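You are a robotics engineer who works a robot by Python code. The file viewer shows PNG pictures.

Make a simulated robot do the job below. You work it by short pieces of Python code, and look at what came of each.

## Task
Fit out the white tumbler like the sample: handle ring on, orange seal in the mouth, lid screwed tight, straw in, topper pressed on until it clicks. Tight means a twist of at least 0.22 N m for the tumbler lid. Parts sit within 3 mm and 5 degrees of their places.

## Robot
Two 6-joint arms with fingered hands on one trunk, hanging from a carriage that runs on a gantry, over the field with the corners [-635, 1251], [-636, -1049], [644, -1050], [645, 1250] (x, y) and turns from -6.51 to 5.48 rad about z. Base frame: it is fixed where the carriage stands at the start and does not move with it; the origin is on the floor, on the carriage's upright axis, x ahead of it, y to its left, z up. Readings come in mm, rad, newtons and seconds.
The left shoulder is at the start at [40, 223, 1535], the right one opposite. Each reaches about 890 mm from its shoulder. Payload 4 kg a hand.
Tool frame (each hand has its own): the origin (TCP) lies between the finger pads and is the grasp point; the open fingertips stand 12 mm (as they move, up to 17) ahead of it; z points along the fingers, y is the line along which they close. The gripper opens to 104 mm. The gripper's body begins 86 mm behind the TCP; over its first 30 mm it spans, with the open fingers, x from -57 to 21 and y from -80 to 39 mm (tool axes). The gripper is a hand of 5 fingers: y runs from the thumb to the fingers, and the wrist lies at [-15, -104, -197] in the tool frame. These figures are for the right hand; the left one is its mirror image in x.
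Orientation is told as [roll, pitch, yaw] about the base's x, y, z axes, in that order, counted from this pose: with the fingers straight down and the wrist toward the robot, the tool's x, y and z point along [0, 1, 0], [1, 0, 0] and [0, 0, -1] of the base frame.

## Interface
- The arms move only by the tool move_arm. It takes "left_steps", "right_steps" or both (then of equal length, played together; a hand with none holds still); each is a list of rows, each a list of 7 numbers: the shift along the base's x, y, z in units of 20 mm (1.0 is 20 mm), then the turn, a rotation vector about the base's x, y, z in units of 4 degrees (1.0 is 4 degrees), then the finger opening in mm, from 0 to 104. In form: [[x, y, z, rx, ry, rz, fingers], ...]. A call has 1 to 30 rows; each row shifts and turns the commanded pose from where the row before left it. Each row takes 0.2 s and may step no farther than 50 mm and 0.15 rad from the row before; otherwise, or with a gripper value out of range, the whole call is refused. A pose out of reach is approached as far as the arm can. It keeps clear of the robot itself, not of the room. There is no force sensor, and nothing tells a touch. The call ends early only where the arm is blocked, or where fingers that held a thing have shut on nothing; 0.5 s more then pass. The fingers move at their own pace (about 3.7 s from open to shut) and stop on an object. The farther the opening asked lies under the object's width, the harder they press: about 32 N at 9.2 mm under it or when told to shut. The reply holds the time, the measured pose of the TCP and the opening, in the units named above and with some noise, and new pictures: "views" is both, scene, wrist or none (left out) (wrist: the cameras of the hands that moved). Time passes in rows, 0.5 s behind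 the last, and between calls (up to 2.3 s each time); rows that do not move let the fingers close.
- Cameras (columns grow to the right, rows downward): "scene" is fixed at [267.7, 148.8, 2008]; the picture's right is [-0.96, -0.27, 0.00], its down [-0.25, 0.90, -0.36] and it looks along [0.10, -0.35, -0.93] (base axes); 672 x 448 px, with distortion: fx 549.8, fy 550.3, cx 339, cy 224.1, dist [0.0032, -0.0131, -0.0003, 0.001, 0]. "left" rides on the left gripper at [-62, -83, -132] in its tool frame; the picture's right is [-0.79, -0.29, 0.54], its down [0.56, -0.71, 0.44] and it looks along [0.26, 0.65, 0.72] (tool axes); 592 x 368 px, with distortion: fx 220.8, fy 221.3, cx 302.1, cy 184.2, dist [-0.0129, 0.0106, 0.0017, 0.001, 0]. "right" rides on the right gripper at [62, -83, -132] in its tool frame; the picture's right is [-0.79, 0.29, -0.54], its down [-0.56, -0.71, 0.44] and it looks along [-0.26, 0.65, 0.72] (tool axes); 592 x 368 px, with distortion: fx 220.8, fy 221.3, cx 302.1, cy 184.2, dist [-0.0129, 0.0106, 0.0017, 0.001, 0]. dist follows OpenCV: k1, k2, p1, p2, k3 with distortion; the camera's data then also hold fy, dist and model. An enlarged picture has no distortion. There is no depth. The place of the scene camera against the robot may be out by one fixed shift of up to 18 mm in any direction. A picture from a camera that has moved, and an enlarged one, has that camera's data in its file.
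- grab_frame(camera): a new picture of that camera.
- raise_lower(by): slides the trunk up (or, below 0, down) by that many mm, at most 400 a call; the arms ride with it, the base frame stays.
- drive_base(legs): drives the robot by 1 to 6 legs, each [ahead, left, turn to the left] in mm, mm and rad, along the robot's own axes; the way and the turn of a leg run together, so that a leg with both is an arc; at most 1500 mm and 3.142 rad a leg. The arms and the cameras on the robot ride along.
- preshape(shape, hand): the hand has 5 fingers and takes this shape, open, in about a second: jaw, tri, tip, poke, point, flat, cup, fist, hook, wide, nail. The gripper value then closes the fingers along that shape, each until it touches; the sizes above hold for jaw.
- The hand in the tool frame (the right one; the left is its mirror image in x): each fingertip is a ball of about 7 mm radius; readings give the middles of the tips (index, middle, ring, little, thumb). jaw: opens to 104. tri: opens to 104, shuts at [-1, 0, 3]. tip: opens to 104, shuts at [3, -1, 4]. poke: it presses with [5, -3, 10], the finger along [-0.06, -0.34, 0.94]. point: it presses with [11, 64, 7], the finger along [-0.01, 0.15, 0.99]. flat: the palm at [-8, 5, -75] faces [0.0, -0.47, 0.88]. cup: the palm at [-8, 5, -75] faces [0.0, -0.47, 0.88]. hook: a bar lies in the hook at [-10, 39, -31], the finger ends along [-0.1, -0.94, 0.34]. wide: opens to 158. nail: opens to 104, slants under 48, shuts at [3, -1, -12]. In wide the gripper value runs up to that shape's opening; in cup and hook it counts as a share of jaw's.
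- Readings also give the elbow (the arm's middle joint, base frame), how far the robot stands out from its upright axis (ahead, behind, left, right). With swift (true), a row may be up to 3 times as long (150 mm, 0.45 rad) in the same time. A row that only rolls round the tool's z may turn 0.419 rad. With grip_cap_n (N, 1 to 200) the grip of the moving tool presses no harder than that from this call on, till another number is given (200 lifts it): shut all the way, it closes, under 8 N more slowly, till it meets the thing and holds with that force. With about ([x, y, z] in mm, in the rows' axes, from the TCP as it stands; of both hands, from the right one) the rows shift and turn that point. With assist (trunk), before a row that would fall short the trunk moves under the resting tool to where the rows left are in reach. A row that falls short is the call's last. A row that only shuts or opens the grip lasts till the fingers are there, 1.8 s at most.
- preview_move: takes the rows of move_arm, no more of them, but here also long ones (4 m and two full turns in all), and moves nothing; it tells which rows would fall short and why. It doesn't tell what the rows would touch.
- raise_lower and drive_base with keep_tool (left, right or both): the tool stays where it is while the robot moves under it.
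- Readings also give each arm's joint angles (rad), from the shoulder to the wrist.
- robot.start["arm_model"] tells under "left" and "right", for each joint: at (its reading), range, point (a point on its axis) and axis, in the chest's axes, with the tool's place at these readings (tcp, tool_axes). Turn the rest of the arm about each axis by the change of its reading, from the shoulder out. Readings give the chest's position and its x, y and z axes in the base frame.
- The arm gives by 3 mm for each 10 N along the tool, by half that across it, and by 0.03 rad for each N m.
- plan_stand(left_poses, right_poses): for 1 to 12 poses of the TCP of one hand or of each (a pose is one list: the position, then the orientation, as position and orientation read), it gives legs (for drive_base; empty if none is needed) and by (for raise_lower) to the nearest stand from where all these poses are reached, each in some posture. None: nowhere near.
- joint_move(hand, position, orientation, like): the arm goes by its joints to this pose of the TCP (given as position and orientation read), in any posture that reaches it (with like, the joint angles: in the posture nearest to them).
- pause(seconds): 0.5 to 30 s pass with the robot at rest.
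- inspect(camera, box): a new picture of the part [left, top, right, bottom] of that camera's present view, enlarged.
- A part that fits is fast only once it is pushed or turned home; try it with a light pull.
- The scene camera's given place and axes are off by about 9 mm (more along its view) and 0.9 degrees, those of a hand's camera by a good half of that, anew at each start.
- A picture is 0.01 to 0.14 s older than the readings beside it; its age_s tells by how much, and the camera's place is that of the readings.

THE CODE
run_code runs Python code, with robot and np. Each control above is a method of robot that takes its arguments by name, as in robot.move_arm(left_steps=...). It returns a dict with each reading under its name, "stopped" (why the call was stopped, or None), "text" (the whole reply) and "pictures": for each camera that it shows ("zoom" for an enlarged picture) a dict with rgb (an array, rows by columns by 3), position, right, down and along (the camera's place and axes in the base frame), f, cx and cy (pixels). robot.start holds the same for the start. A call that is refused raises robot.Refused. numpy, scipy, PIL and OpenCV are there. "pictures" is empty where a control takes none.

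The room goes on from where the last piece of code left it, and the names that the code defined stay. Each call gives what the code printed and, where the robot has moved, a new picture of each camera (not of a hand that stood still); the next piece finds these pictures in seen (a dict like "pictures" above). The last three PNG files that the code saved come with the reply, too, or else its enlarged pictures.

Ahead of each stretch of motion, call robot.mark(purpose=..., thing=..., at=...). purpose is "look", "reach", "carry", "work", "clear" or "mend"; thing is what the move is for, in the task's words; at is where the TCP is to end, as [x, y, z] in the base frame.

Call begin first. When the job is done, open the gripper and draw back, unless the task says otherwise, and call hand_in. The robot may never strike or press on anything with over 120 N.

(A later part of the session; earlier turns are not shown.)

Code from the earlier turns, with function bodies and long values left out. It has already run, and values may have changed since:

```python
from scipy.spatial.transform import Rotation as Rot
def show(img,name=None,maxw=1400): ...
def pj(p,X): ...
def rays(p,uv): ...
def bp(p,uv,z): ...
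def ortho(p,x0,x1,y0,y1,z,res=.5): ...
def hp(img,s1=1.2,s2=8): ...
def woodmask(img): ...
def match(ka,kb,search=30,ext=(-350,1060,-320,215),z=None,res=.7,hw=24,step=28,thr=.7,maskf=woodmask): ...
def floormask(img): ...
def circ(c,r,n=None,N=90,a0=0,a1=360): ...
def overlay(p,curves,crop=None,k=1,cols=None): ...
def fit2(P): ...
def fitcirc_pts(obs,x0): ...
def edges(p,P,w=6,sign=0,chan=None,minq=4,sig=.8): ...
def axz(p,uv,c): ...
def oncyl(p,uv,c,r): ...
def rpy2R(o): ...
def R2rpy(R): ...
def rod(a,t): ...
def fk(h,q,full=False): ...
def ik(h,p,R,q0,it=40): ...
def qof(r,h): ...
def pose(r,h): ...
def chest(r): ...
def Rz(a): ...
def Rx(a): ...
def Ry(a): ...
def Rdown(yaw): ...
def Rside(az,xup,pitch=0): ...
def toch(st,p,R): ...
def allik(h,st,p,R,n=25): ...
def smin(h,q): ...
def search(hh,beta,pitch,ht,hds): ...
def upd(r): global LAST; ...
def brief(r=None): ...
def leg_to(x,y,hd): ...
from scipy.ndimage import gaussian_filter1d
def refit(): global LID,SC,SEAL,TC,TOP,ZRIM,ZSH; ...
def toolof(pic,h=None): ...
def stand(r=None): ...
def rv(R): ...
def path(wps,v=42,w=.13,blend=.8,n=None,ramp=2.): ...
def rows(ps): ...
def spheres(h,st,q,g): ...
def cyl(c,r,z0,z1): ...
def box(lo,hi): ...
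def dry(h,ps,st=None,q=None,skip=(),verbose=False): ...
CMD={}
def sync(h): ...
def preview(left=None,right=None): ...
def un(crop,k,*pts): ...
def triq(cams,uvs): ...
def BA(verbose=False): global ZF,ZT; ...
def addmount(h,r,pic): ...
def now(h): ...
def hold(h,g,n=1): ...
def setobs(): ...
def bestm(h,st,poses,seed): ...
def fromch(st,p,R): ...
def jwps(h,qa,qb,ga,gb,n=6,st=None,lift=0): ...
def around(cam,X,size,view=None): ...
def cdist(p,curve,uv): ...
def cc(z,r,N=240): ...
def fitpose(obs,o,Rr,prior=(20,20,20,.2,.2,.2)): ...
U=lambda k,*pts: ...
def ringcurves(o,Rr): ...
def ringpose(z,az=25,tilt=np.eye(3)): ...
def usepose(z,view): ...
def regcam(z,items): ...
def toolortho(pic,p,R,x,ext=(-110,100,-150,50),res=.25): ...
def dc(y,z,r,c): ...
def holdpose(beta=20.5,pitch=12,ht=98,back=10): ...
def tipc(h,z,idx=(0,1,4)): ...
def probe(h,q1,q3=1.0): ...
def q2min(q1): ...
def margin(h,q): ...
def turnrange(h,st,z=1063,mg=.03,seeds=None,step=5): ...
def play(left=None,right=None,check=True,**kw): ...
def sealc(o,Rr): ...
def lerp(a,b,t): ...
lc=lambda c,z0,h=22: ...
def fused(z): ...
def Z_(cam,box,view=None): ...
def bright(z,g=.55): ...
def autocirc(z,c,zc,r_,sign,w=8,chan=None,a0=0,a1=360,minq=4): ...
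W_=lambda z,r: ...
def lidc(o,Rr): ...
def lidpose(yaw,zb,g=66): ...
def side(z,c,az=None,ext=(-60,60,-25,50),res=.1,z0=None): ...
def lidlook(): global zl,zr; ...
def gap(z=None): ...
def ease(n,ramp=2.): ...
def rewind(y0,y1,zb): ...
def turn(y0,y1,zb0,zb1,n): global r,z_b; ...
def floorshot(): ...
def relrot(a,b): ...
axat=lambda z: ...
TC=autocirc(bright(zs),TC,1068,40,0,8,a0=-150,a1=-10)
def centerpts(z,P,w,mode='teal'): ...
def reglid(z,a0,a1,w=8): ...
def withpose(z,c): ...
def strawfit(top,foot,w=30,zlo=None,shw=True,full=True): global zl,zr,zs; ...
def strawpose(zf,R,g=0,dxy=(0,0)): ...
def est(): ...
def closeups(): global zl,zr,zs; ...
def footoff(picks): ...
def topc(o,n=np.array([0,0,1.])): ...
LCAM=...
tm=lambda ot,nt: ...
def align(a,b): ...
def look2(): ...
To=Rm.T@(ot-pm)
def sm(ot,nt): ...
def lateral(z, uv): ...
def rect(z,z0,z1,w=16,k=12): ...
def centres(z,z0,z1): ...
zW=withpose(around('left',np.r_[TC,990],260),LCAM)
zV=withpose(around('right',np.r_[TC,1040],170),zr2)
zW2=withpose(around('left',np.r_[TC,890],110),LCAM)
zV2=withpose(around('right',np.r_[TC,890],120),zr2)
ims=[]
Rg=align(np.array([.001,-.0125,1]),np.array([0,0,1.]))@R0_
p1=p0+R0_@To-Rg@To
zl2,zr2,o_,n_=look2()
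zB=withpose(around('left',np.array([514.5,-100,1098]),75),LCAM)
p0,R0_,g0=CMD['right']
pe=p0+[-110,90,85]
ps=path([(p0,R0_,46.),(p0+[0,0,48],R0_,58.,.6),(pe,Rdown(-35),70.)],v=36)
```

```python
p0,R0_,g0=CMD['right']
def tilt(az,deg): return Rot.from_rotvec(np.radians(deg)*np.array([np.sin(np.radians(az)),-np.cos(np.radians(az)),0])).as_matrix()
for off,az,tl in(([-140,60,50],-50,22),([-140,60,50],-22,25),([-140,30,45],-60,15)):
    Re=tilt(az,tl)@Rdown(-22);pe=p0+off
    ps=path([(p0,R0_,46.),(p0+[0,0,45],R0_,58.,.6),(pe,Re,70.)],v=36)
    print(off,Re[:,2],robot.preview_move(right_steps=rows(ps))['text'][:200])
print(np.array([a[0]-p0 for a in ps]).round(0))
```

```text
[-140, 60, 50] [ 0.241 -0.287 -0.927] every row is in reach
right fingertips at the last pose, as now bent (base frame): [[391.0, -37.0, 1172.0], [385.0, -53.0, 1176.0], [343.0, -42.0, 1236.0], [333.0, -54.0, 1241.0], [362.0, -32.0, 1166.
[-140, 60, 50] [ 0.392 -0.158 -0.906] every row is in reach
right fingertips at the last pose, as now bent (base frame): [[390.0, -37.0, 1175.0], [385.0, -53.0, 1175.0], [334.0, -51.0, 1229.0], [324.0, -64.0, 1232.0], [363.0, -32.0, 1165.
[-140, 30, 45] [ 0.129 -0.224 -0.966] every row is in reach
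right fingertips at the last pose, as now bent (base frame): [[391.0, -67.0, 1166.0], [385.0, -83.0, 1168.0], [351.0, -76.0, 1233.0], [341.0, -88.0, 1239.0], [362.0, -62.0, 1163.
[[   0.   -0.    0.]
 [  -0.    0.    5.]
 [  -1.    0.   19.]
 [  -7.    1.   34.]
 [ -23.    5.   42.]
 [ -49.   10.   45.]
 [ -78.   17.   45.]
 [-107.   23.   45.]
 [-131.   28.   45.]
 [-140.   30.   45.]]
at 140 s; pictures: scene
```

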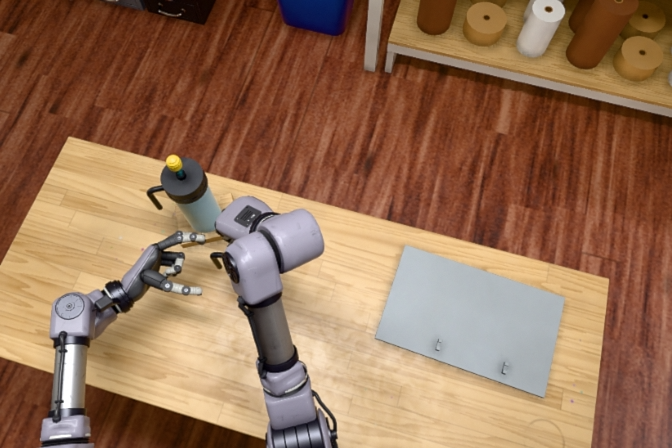

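```python
Re=tilt(-35,24)@Rdown(-22);pe=p0+[-140,60,52]
ps=path([(p0,R0_,48.),(p0+[0,0,48],R0_,62.,.6),(pe,Re,70.)],v=36)
robot.mark(purpose='clear',thing='topper',at=pe.tolist())
r=play(right=[CMD['right']]+ps)
zB=withpose(around('left',np.array([514.5,-100,1098]),75),LCAM)
zW=withpose(around('left',np.r_[TC,1040],170),LCAM)
zq=reglid(around('right',np.r_[TC,1085],130),0,359)
show(np.hstack([centres(zB,1066,1146),centres(zq,1066,1146)]));show(overlay(bright(zW,.7),[],k=2))
zV=around('right',np.r_[(TC+[677,-202])/2,1030],330);show(overlay(bright(zV,.7),[],k=2))
```

```text
right at [ 373.3  -38.  1173.2] err [ 0.49 -0.23 -0.33] rot err mrad [ 2.8  1.  -1. ] open 70.9 q [ 0.003  1.031  2.346  1.051 -0.892  0.024] tips [[8.8, 41.4, 4.2], [-10.0, 42.5, 3.5], [-0.3, -43.0, 3.3]]
t 143.8 stopped None chest [384.2, 531.4, 1381.0] {}
 | 1136 y 0.00 w13.3 | 1112 t 1.25 w2.8 | 1110 t 0.00 w6.7 | 1108 t -0.04 w6.9 | 1106 t -0.08 w7.0 | 1104 t -0.08 w7.0 | 1102 t -0.12 w7.1 | 1100 t -0.17 w7.0 | 1098 t -0.17 w7.0 | 1096 t -0.17 w7.0 | 1094 t -0.21 w7.1 | 1092 t -0.21 w7.1 | 1090 t 0.17 w8.2 | 1088 t -0.21 w11.9 | 1086 t -0.08 w11.3 | 1084 t -0.21 w6.9 | 1082 t -0.25 w7.0 | 1080 t -0.25 w7.0 | 1078 t -0.17 w7.2 nrm [ 0.634 -0.774]
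 | 1138 y 0.04 w10.9 | 1136 y 0.08 w16.3 | 1104 t 0.33 w7.3 | 1102 t 0.33 w7.3 | 1100 t 0.37 w7.4 | 1098 t 0.37 w7.4 | 1096 t 0.42 w7.3 | 1094 t 0.42 w7.3 | 1092 t 0.50 w7.3 | 1090 t -0.33 w9.7 | 1088 t -0.12 w11.4 | 1086 t 0.46 w12.2 | 1084 t 0.38 w10.2 | 1082 t 0.62 w7.4 | 1080 t 0.58 w7.3 | 1078 t 0.62 w7.4 | 1076 t -0.08 w5.5 nrm [0.604 0.797]
at 144 s; pictures: scene, right, v173_img.png, v174_img.png, v175_img.png
```

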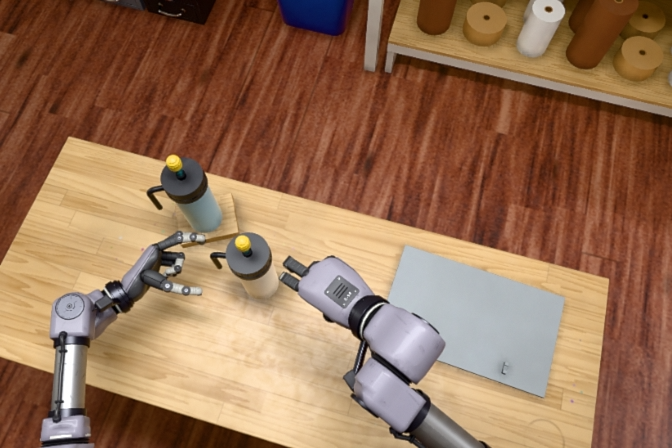

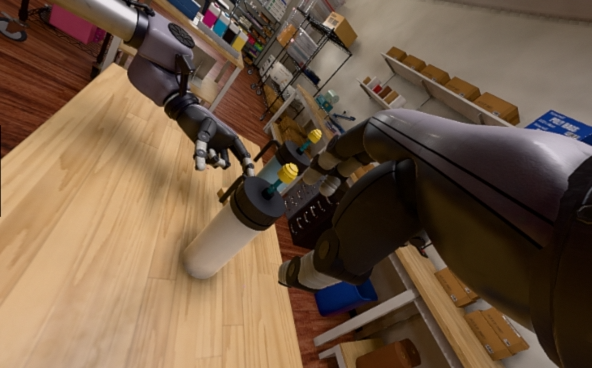

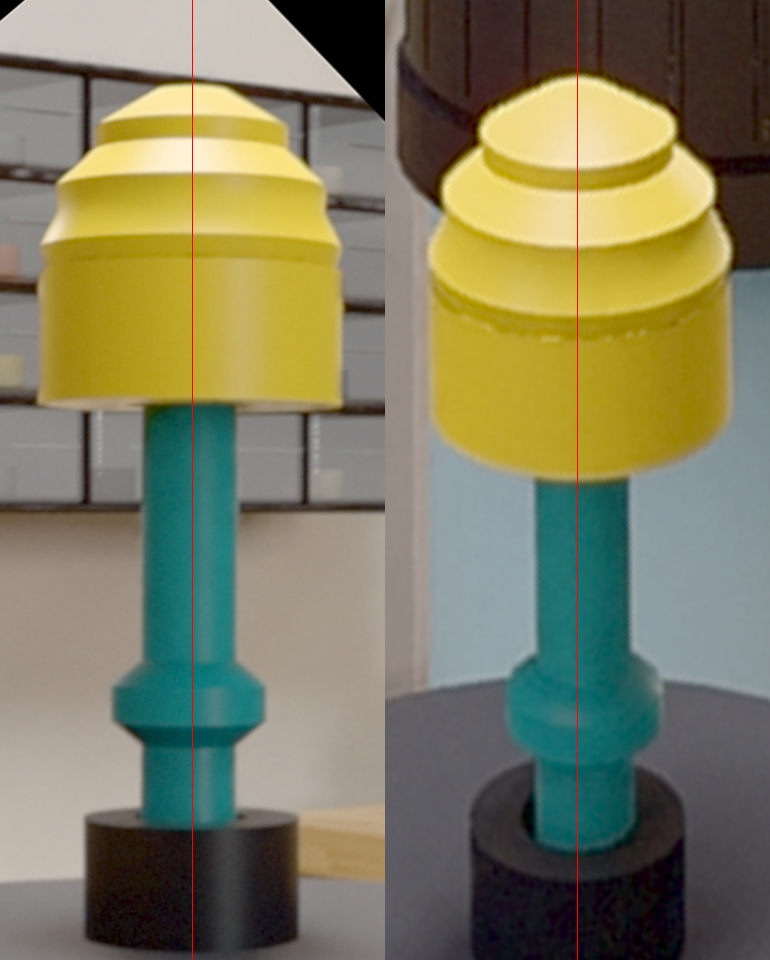

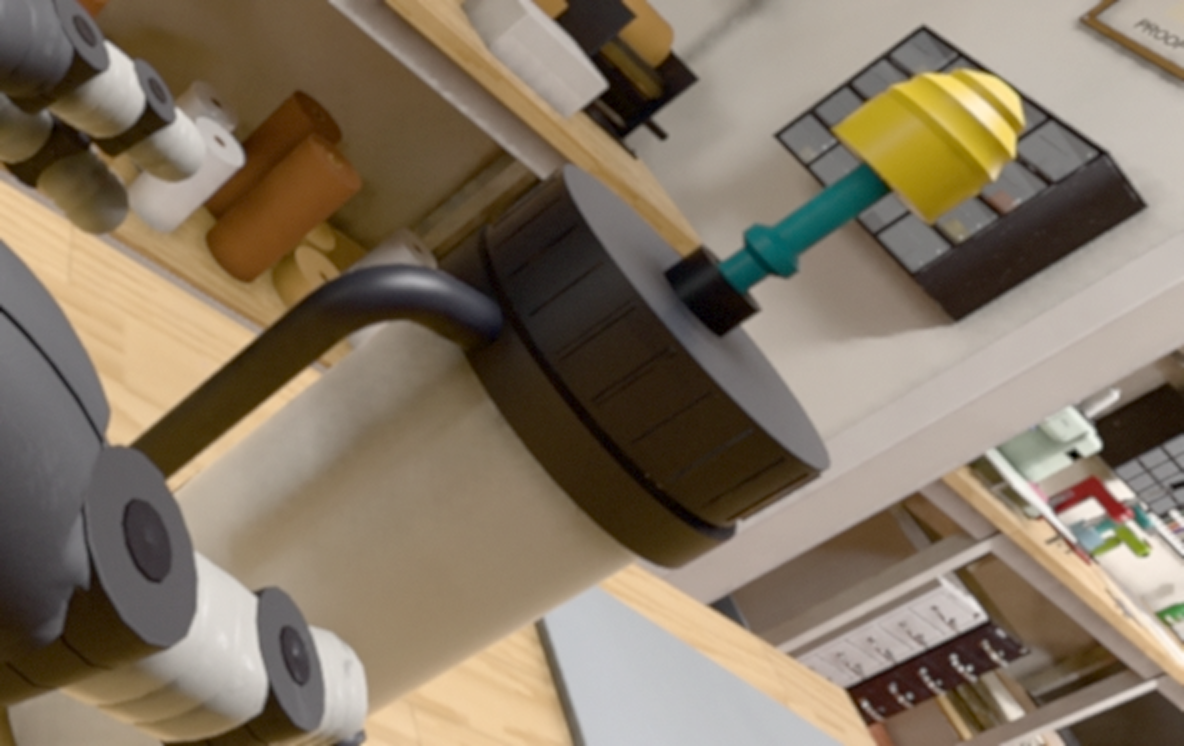

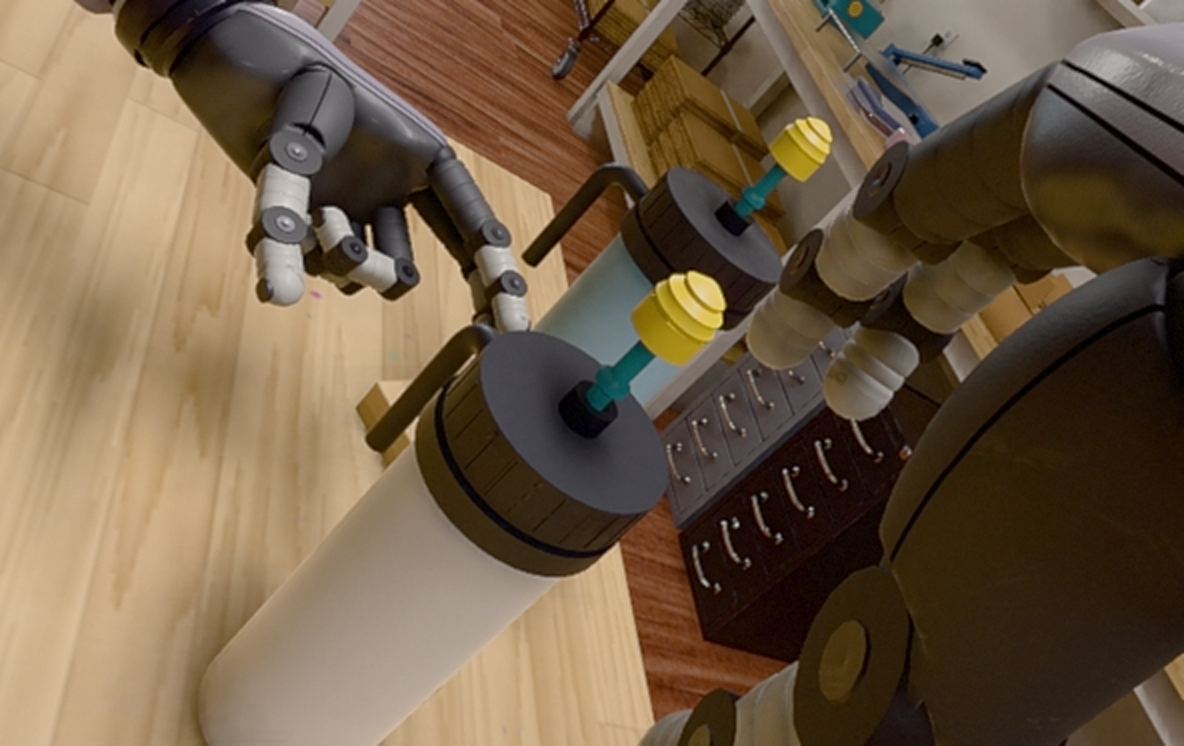

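```python
p0,R0_,g0=CMD['left']
pe=p0+[60,80,30]
ps=path([CMD['left'],(pe,R0_,g0)],v=30)
robot.mark(purpose='clear',thing='white tumbler',at=pe.tolist())
r=play(left=ps)
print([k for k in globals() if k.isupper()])
zs=around('scene',np.r_[(TC+[677,-202])/2,1000],330);show(overlay(bright(zs,.8),[],k=2))
zW=around('left',np.r_[(TC+[677,-202])/2,1030],330);show(overlay(bright(zW,.7),[],k=2))
```

```text
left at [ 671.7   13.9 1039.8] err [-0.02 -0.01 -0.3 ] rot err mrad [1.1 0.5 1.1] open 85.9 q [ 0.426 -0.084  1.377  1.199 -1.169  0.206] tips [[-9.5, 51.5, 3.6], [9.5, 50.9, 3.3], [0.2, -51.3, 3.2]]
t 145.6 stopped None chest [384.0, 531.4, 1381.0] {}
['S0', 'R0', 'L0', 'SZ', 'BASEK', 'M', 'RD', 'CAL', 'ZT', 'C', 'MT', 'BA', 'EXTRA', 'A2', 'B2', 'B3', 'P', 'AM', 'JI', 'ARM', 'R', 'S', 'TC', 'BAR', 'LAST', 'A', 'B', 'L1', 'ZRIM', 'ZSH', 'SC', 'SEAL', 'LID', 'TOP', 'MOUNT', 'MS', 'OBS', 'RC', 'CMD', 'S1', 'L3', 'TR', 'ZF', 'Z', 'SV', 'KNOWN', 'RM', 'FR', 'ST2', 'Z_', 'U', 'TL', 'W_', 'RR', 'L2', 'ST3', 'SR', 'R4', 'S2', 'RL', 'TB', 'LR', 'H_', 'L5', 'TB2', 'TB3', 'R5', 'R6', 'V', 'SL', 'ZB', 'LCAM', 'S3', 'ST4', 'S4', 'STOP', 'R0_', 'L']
at 146 s; pictures: scene, left, v176_img.png, v177_img.png
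```

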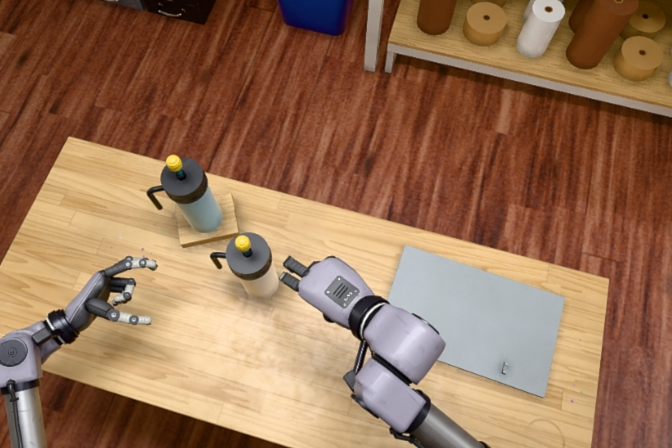

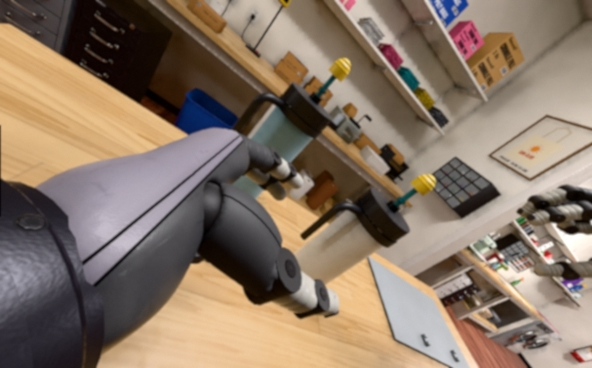

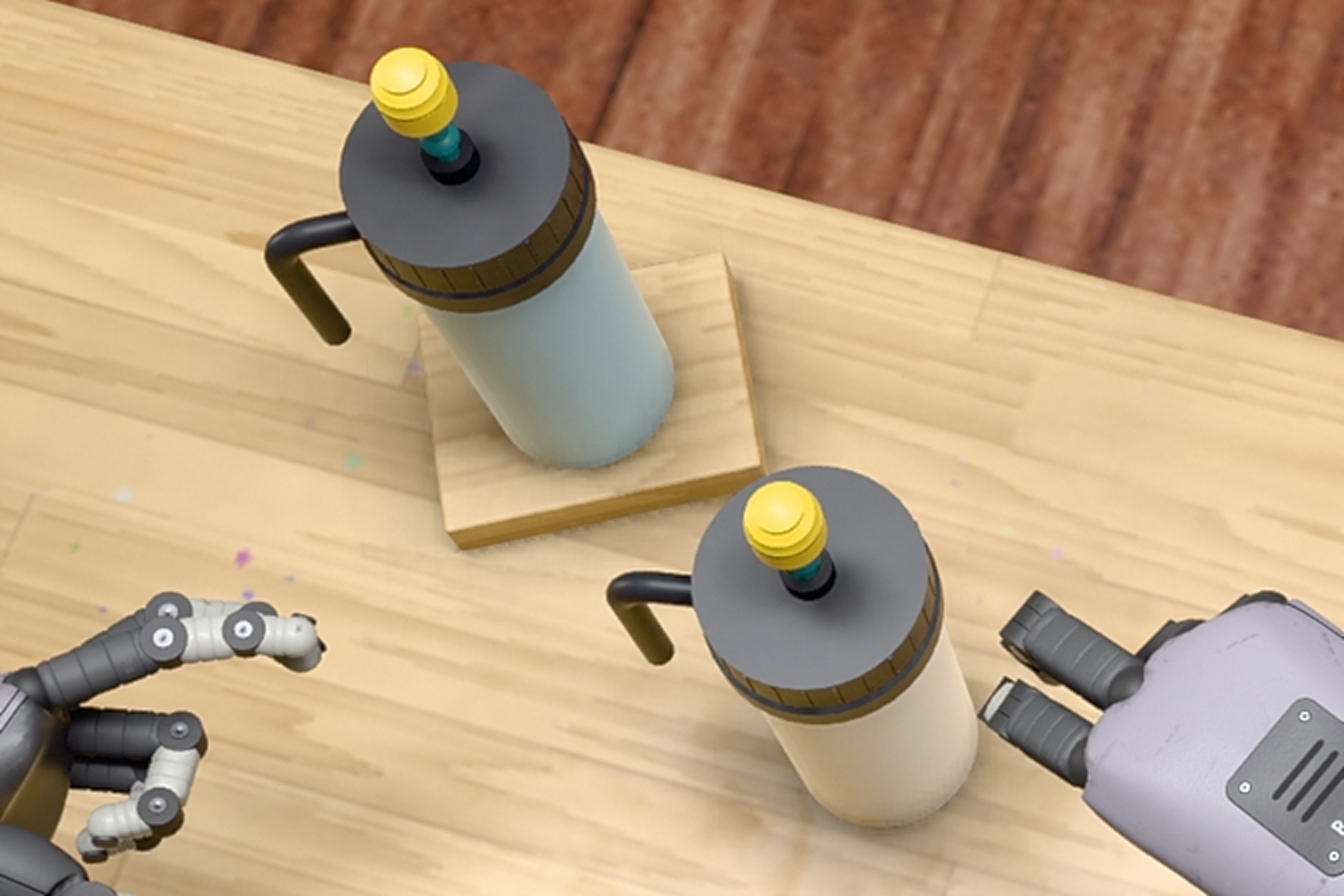

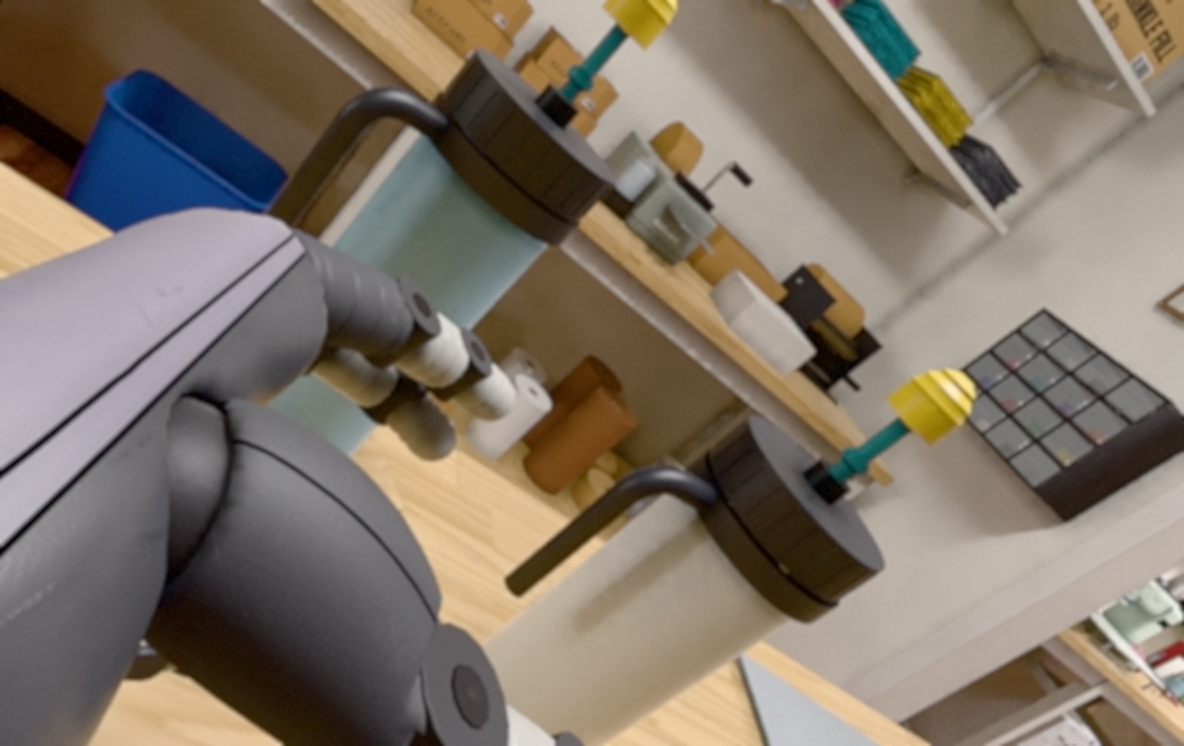

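```python
print(SC)
TCk=TC.copy();ims=[]
za=around('left',np.r_[TCk,1075],130);zb=around('left',np.r_[SC[:2],1095],130)
for c,z,dz in((TCk,za,0),(np.array(SC[:2]),zb,20)):
    TC=c;img,nrm,a,b=rect(z,1000+dz,1150+dz,w=55,k=6)
    for zz in(1039,1068,1077.5,1087.2,1112.3,1138.5): img[np.argmin(abs(b-zz-dz)),::4]=[255,0,0]
    ims.append(img)
TC=TCk
show(np.hstack(ims))
```

```text
[ 676.814 -202.05 ]
at 146 s; pictures: v178_img.png
```

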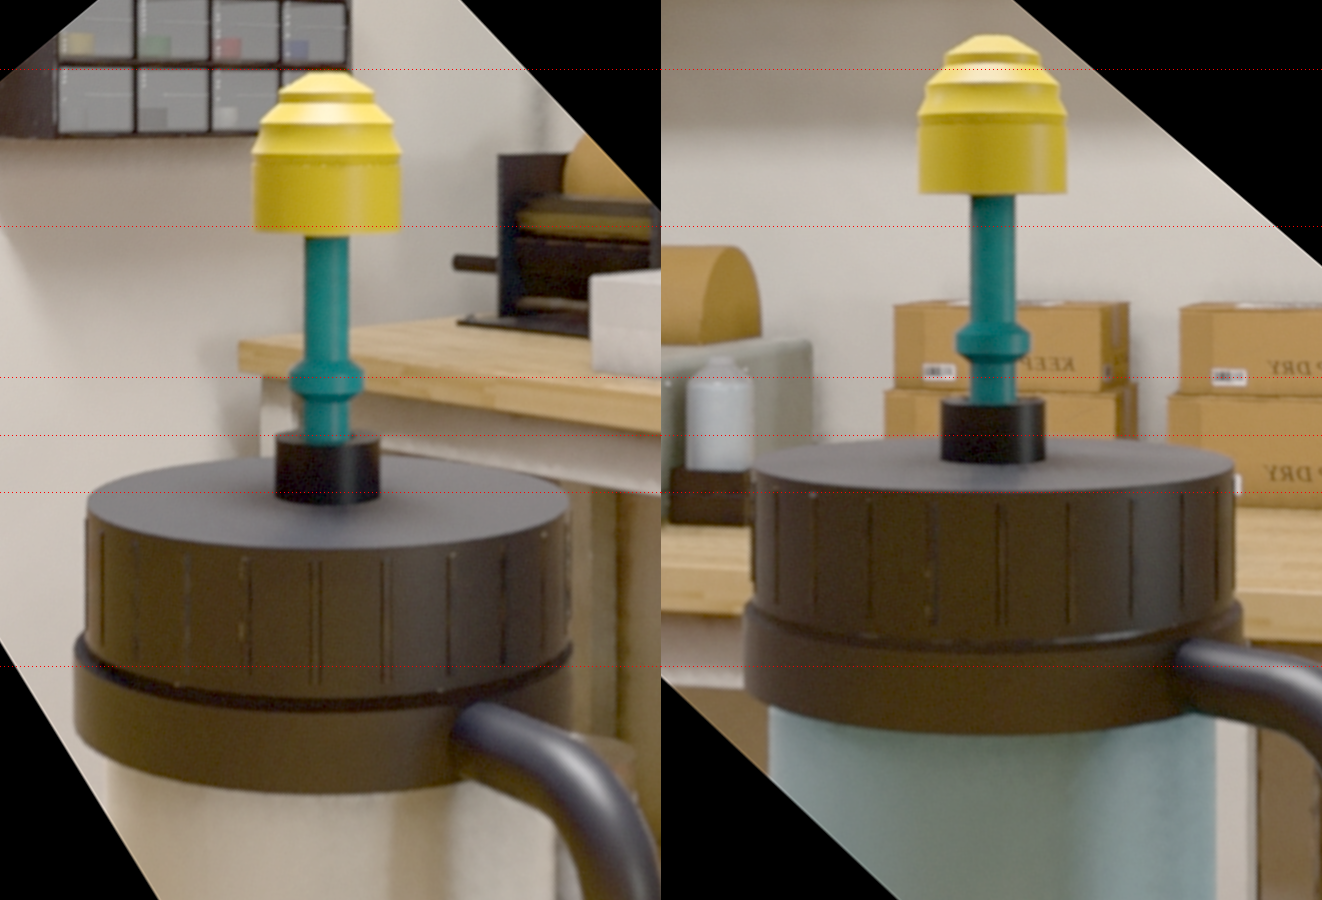

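Request:
hand_in()

```text
Handed in.
```

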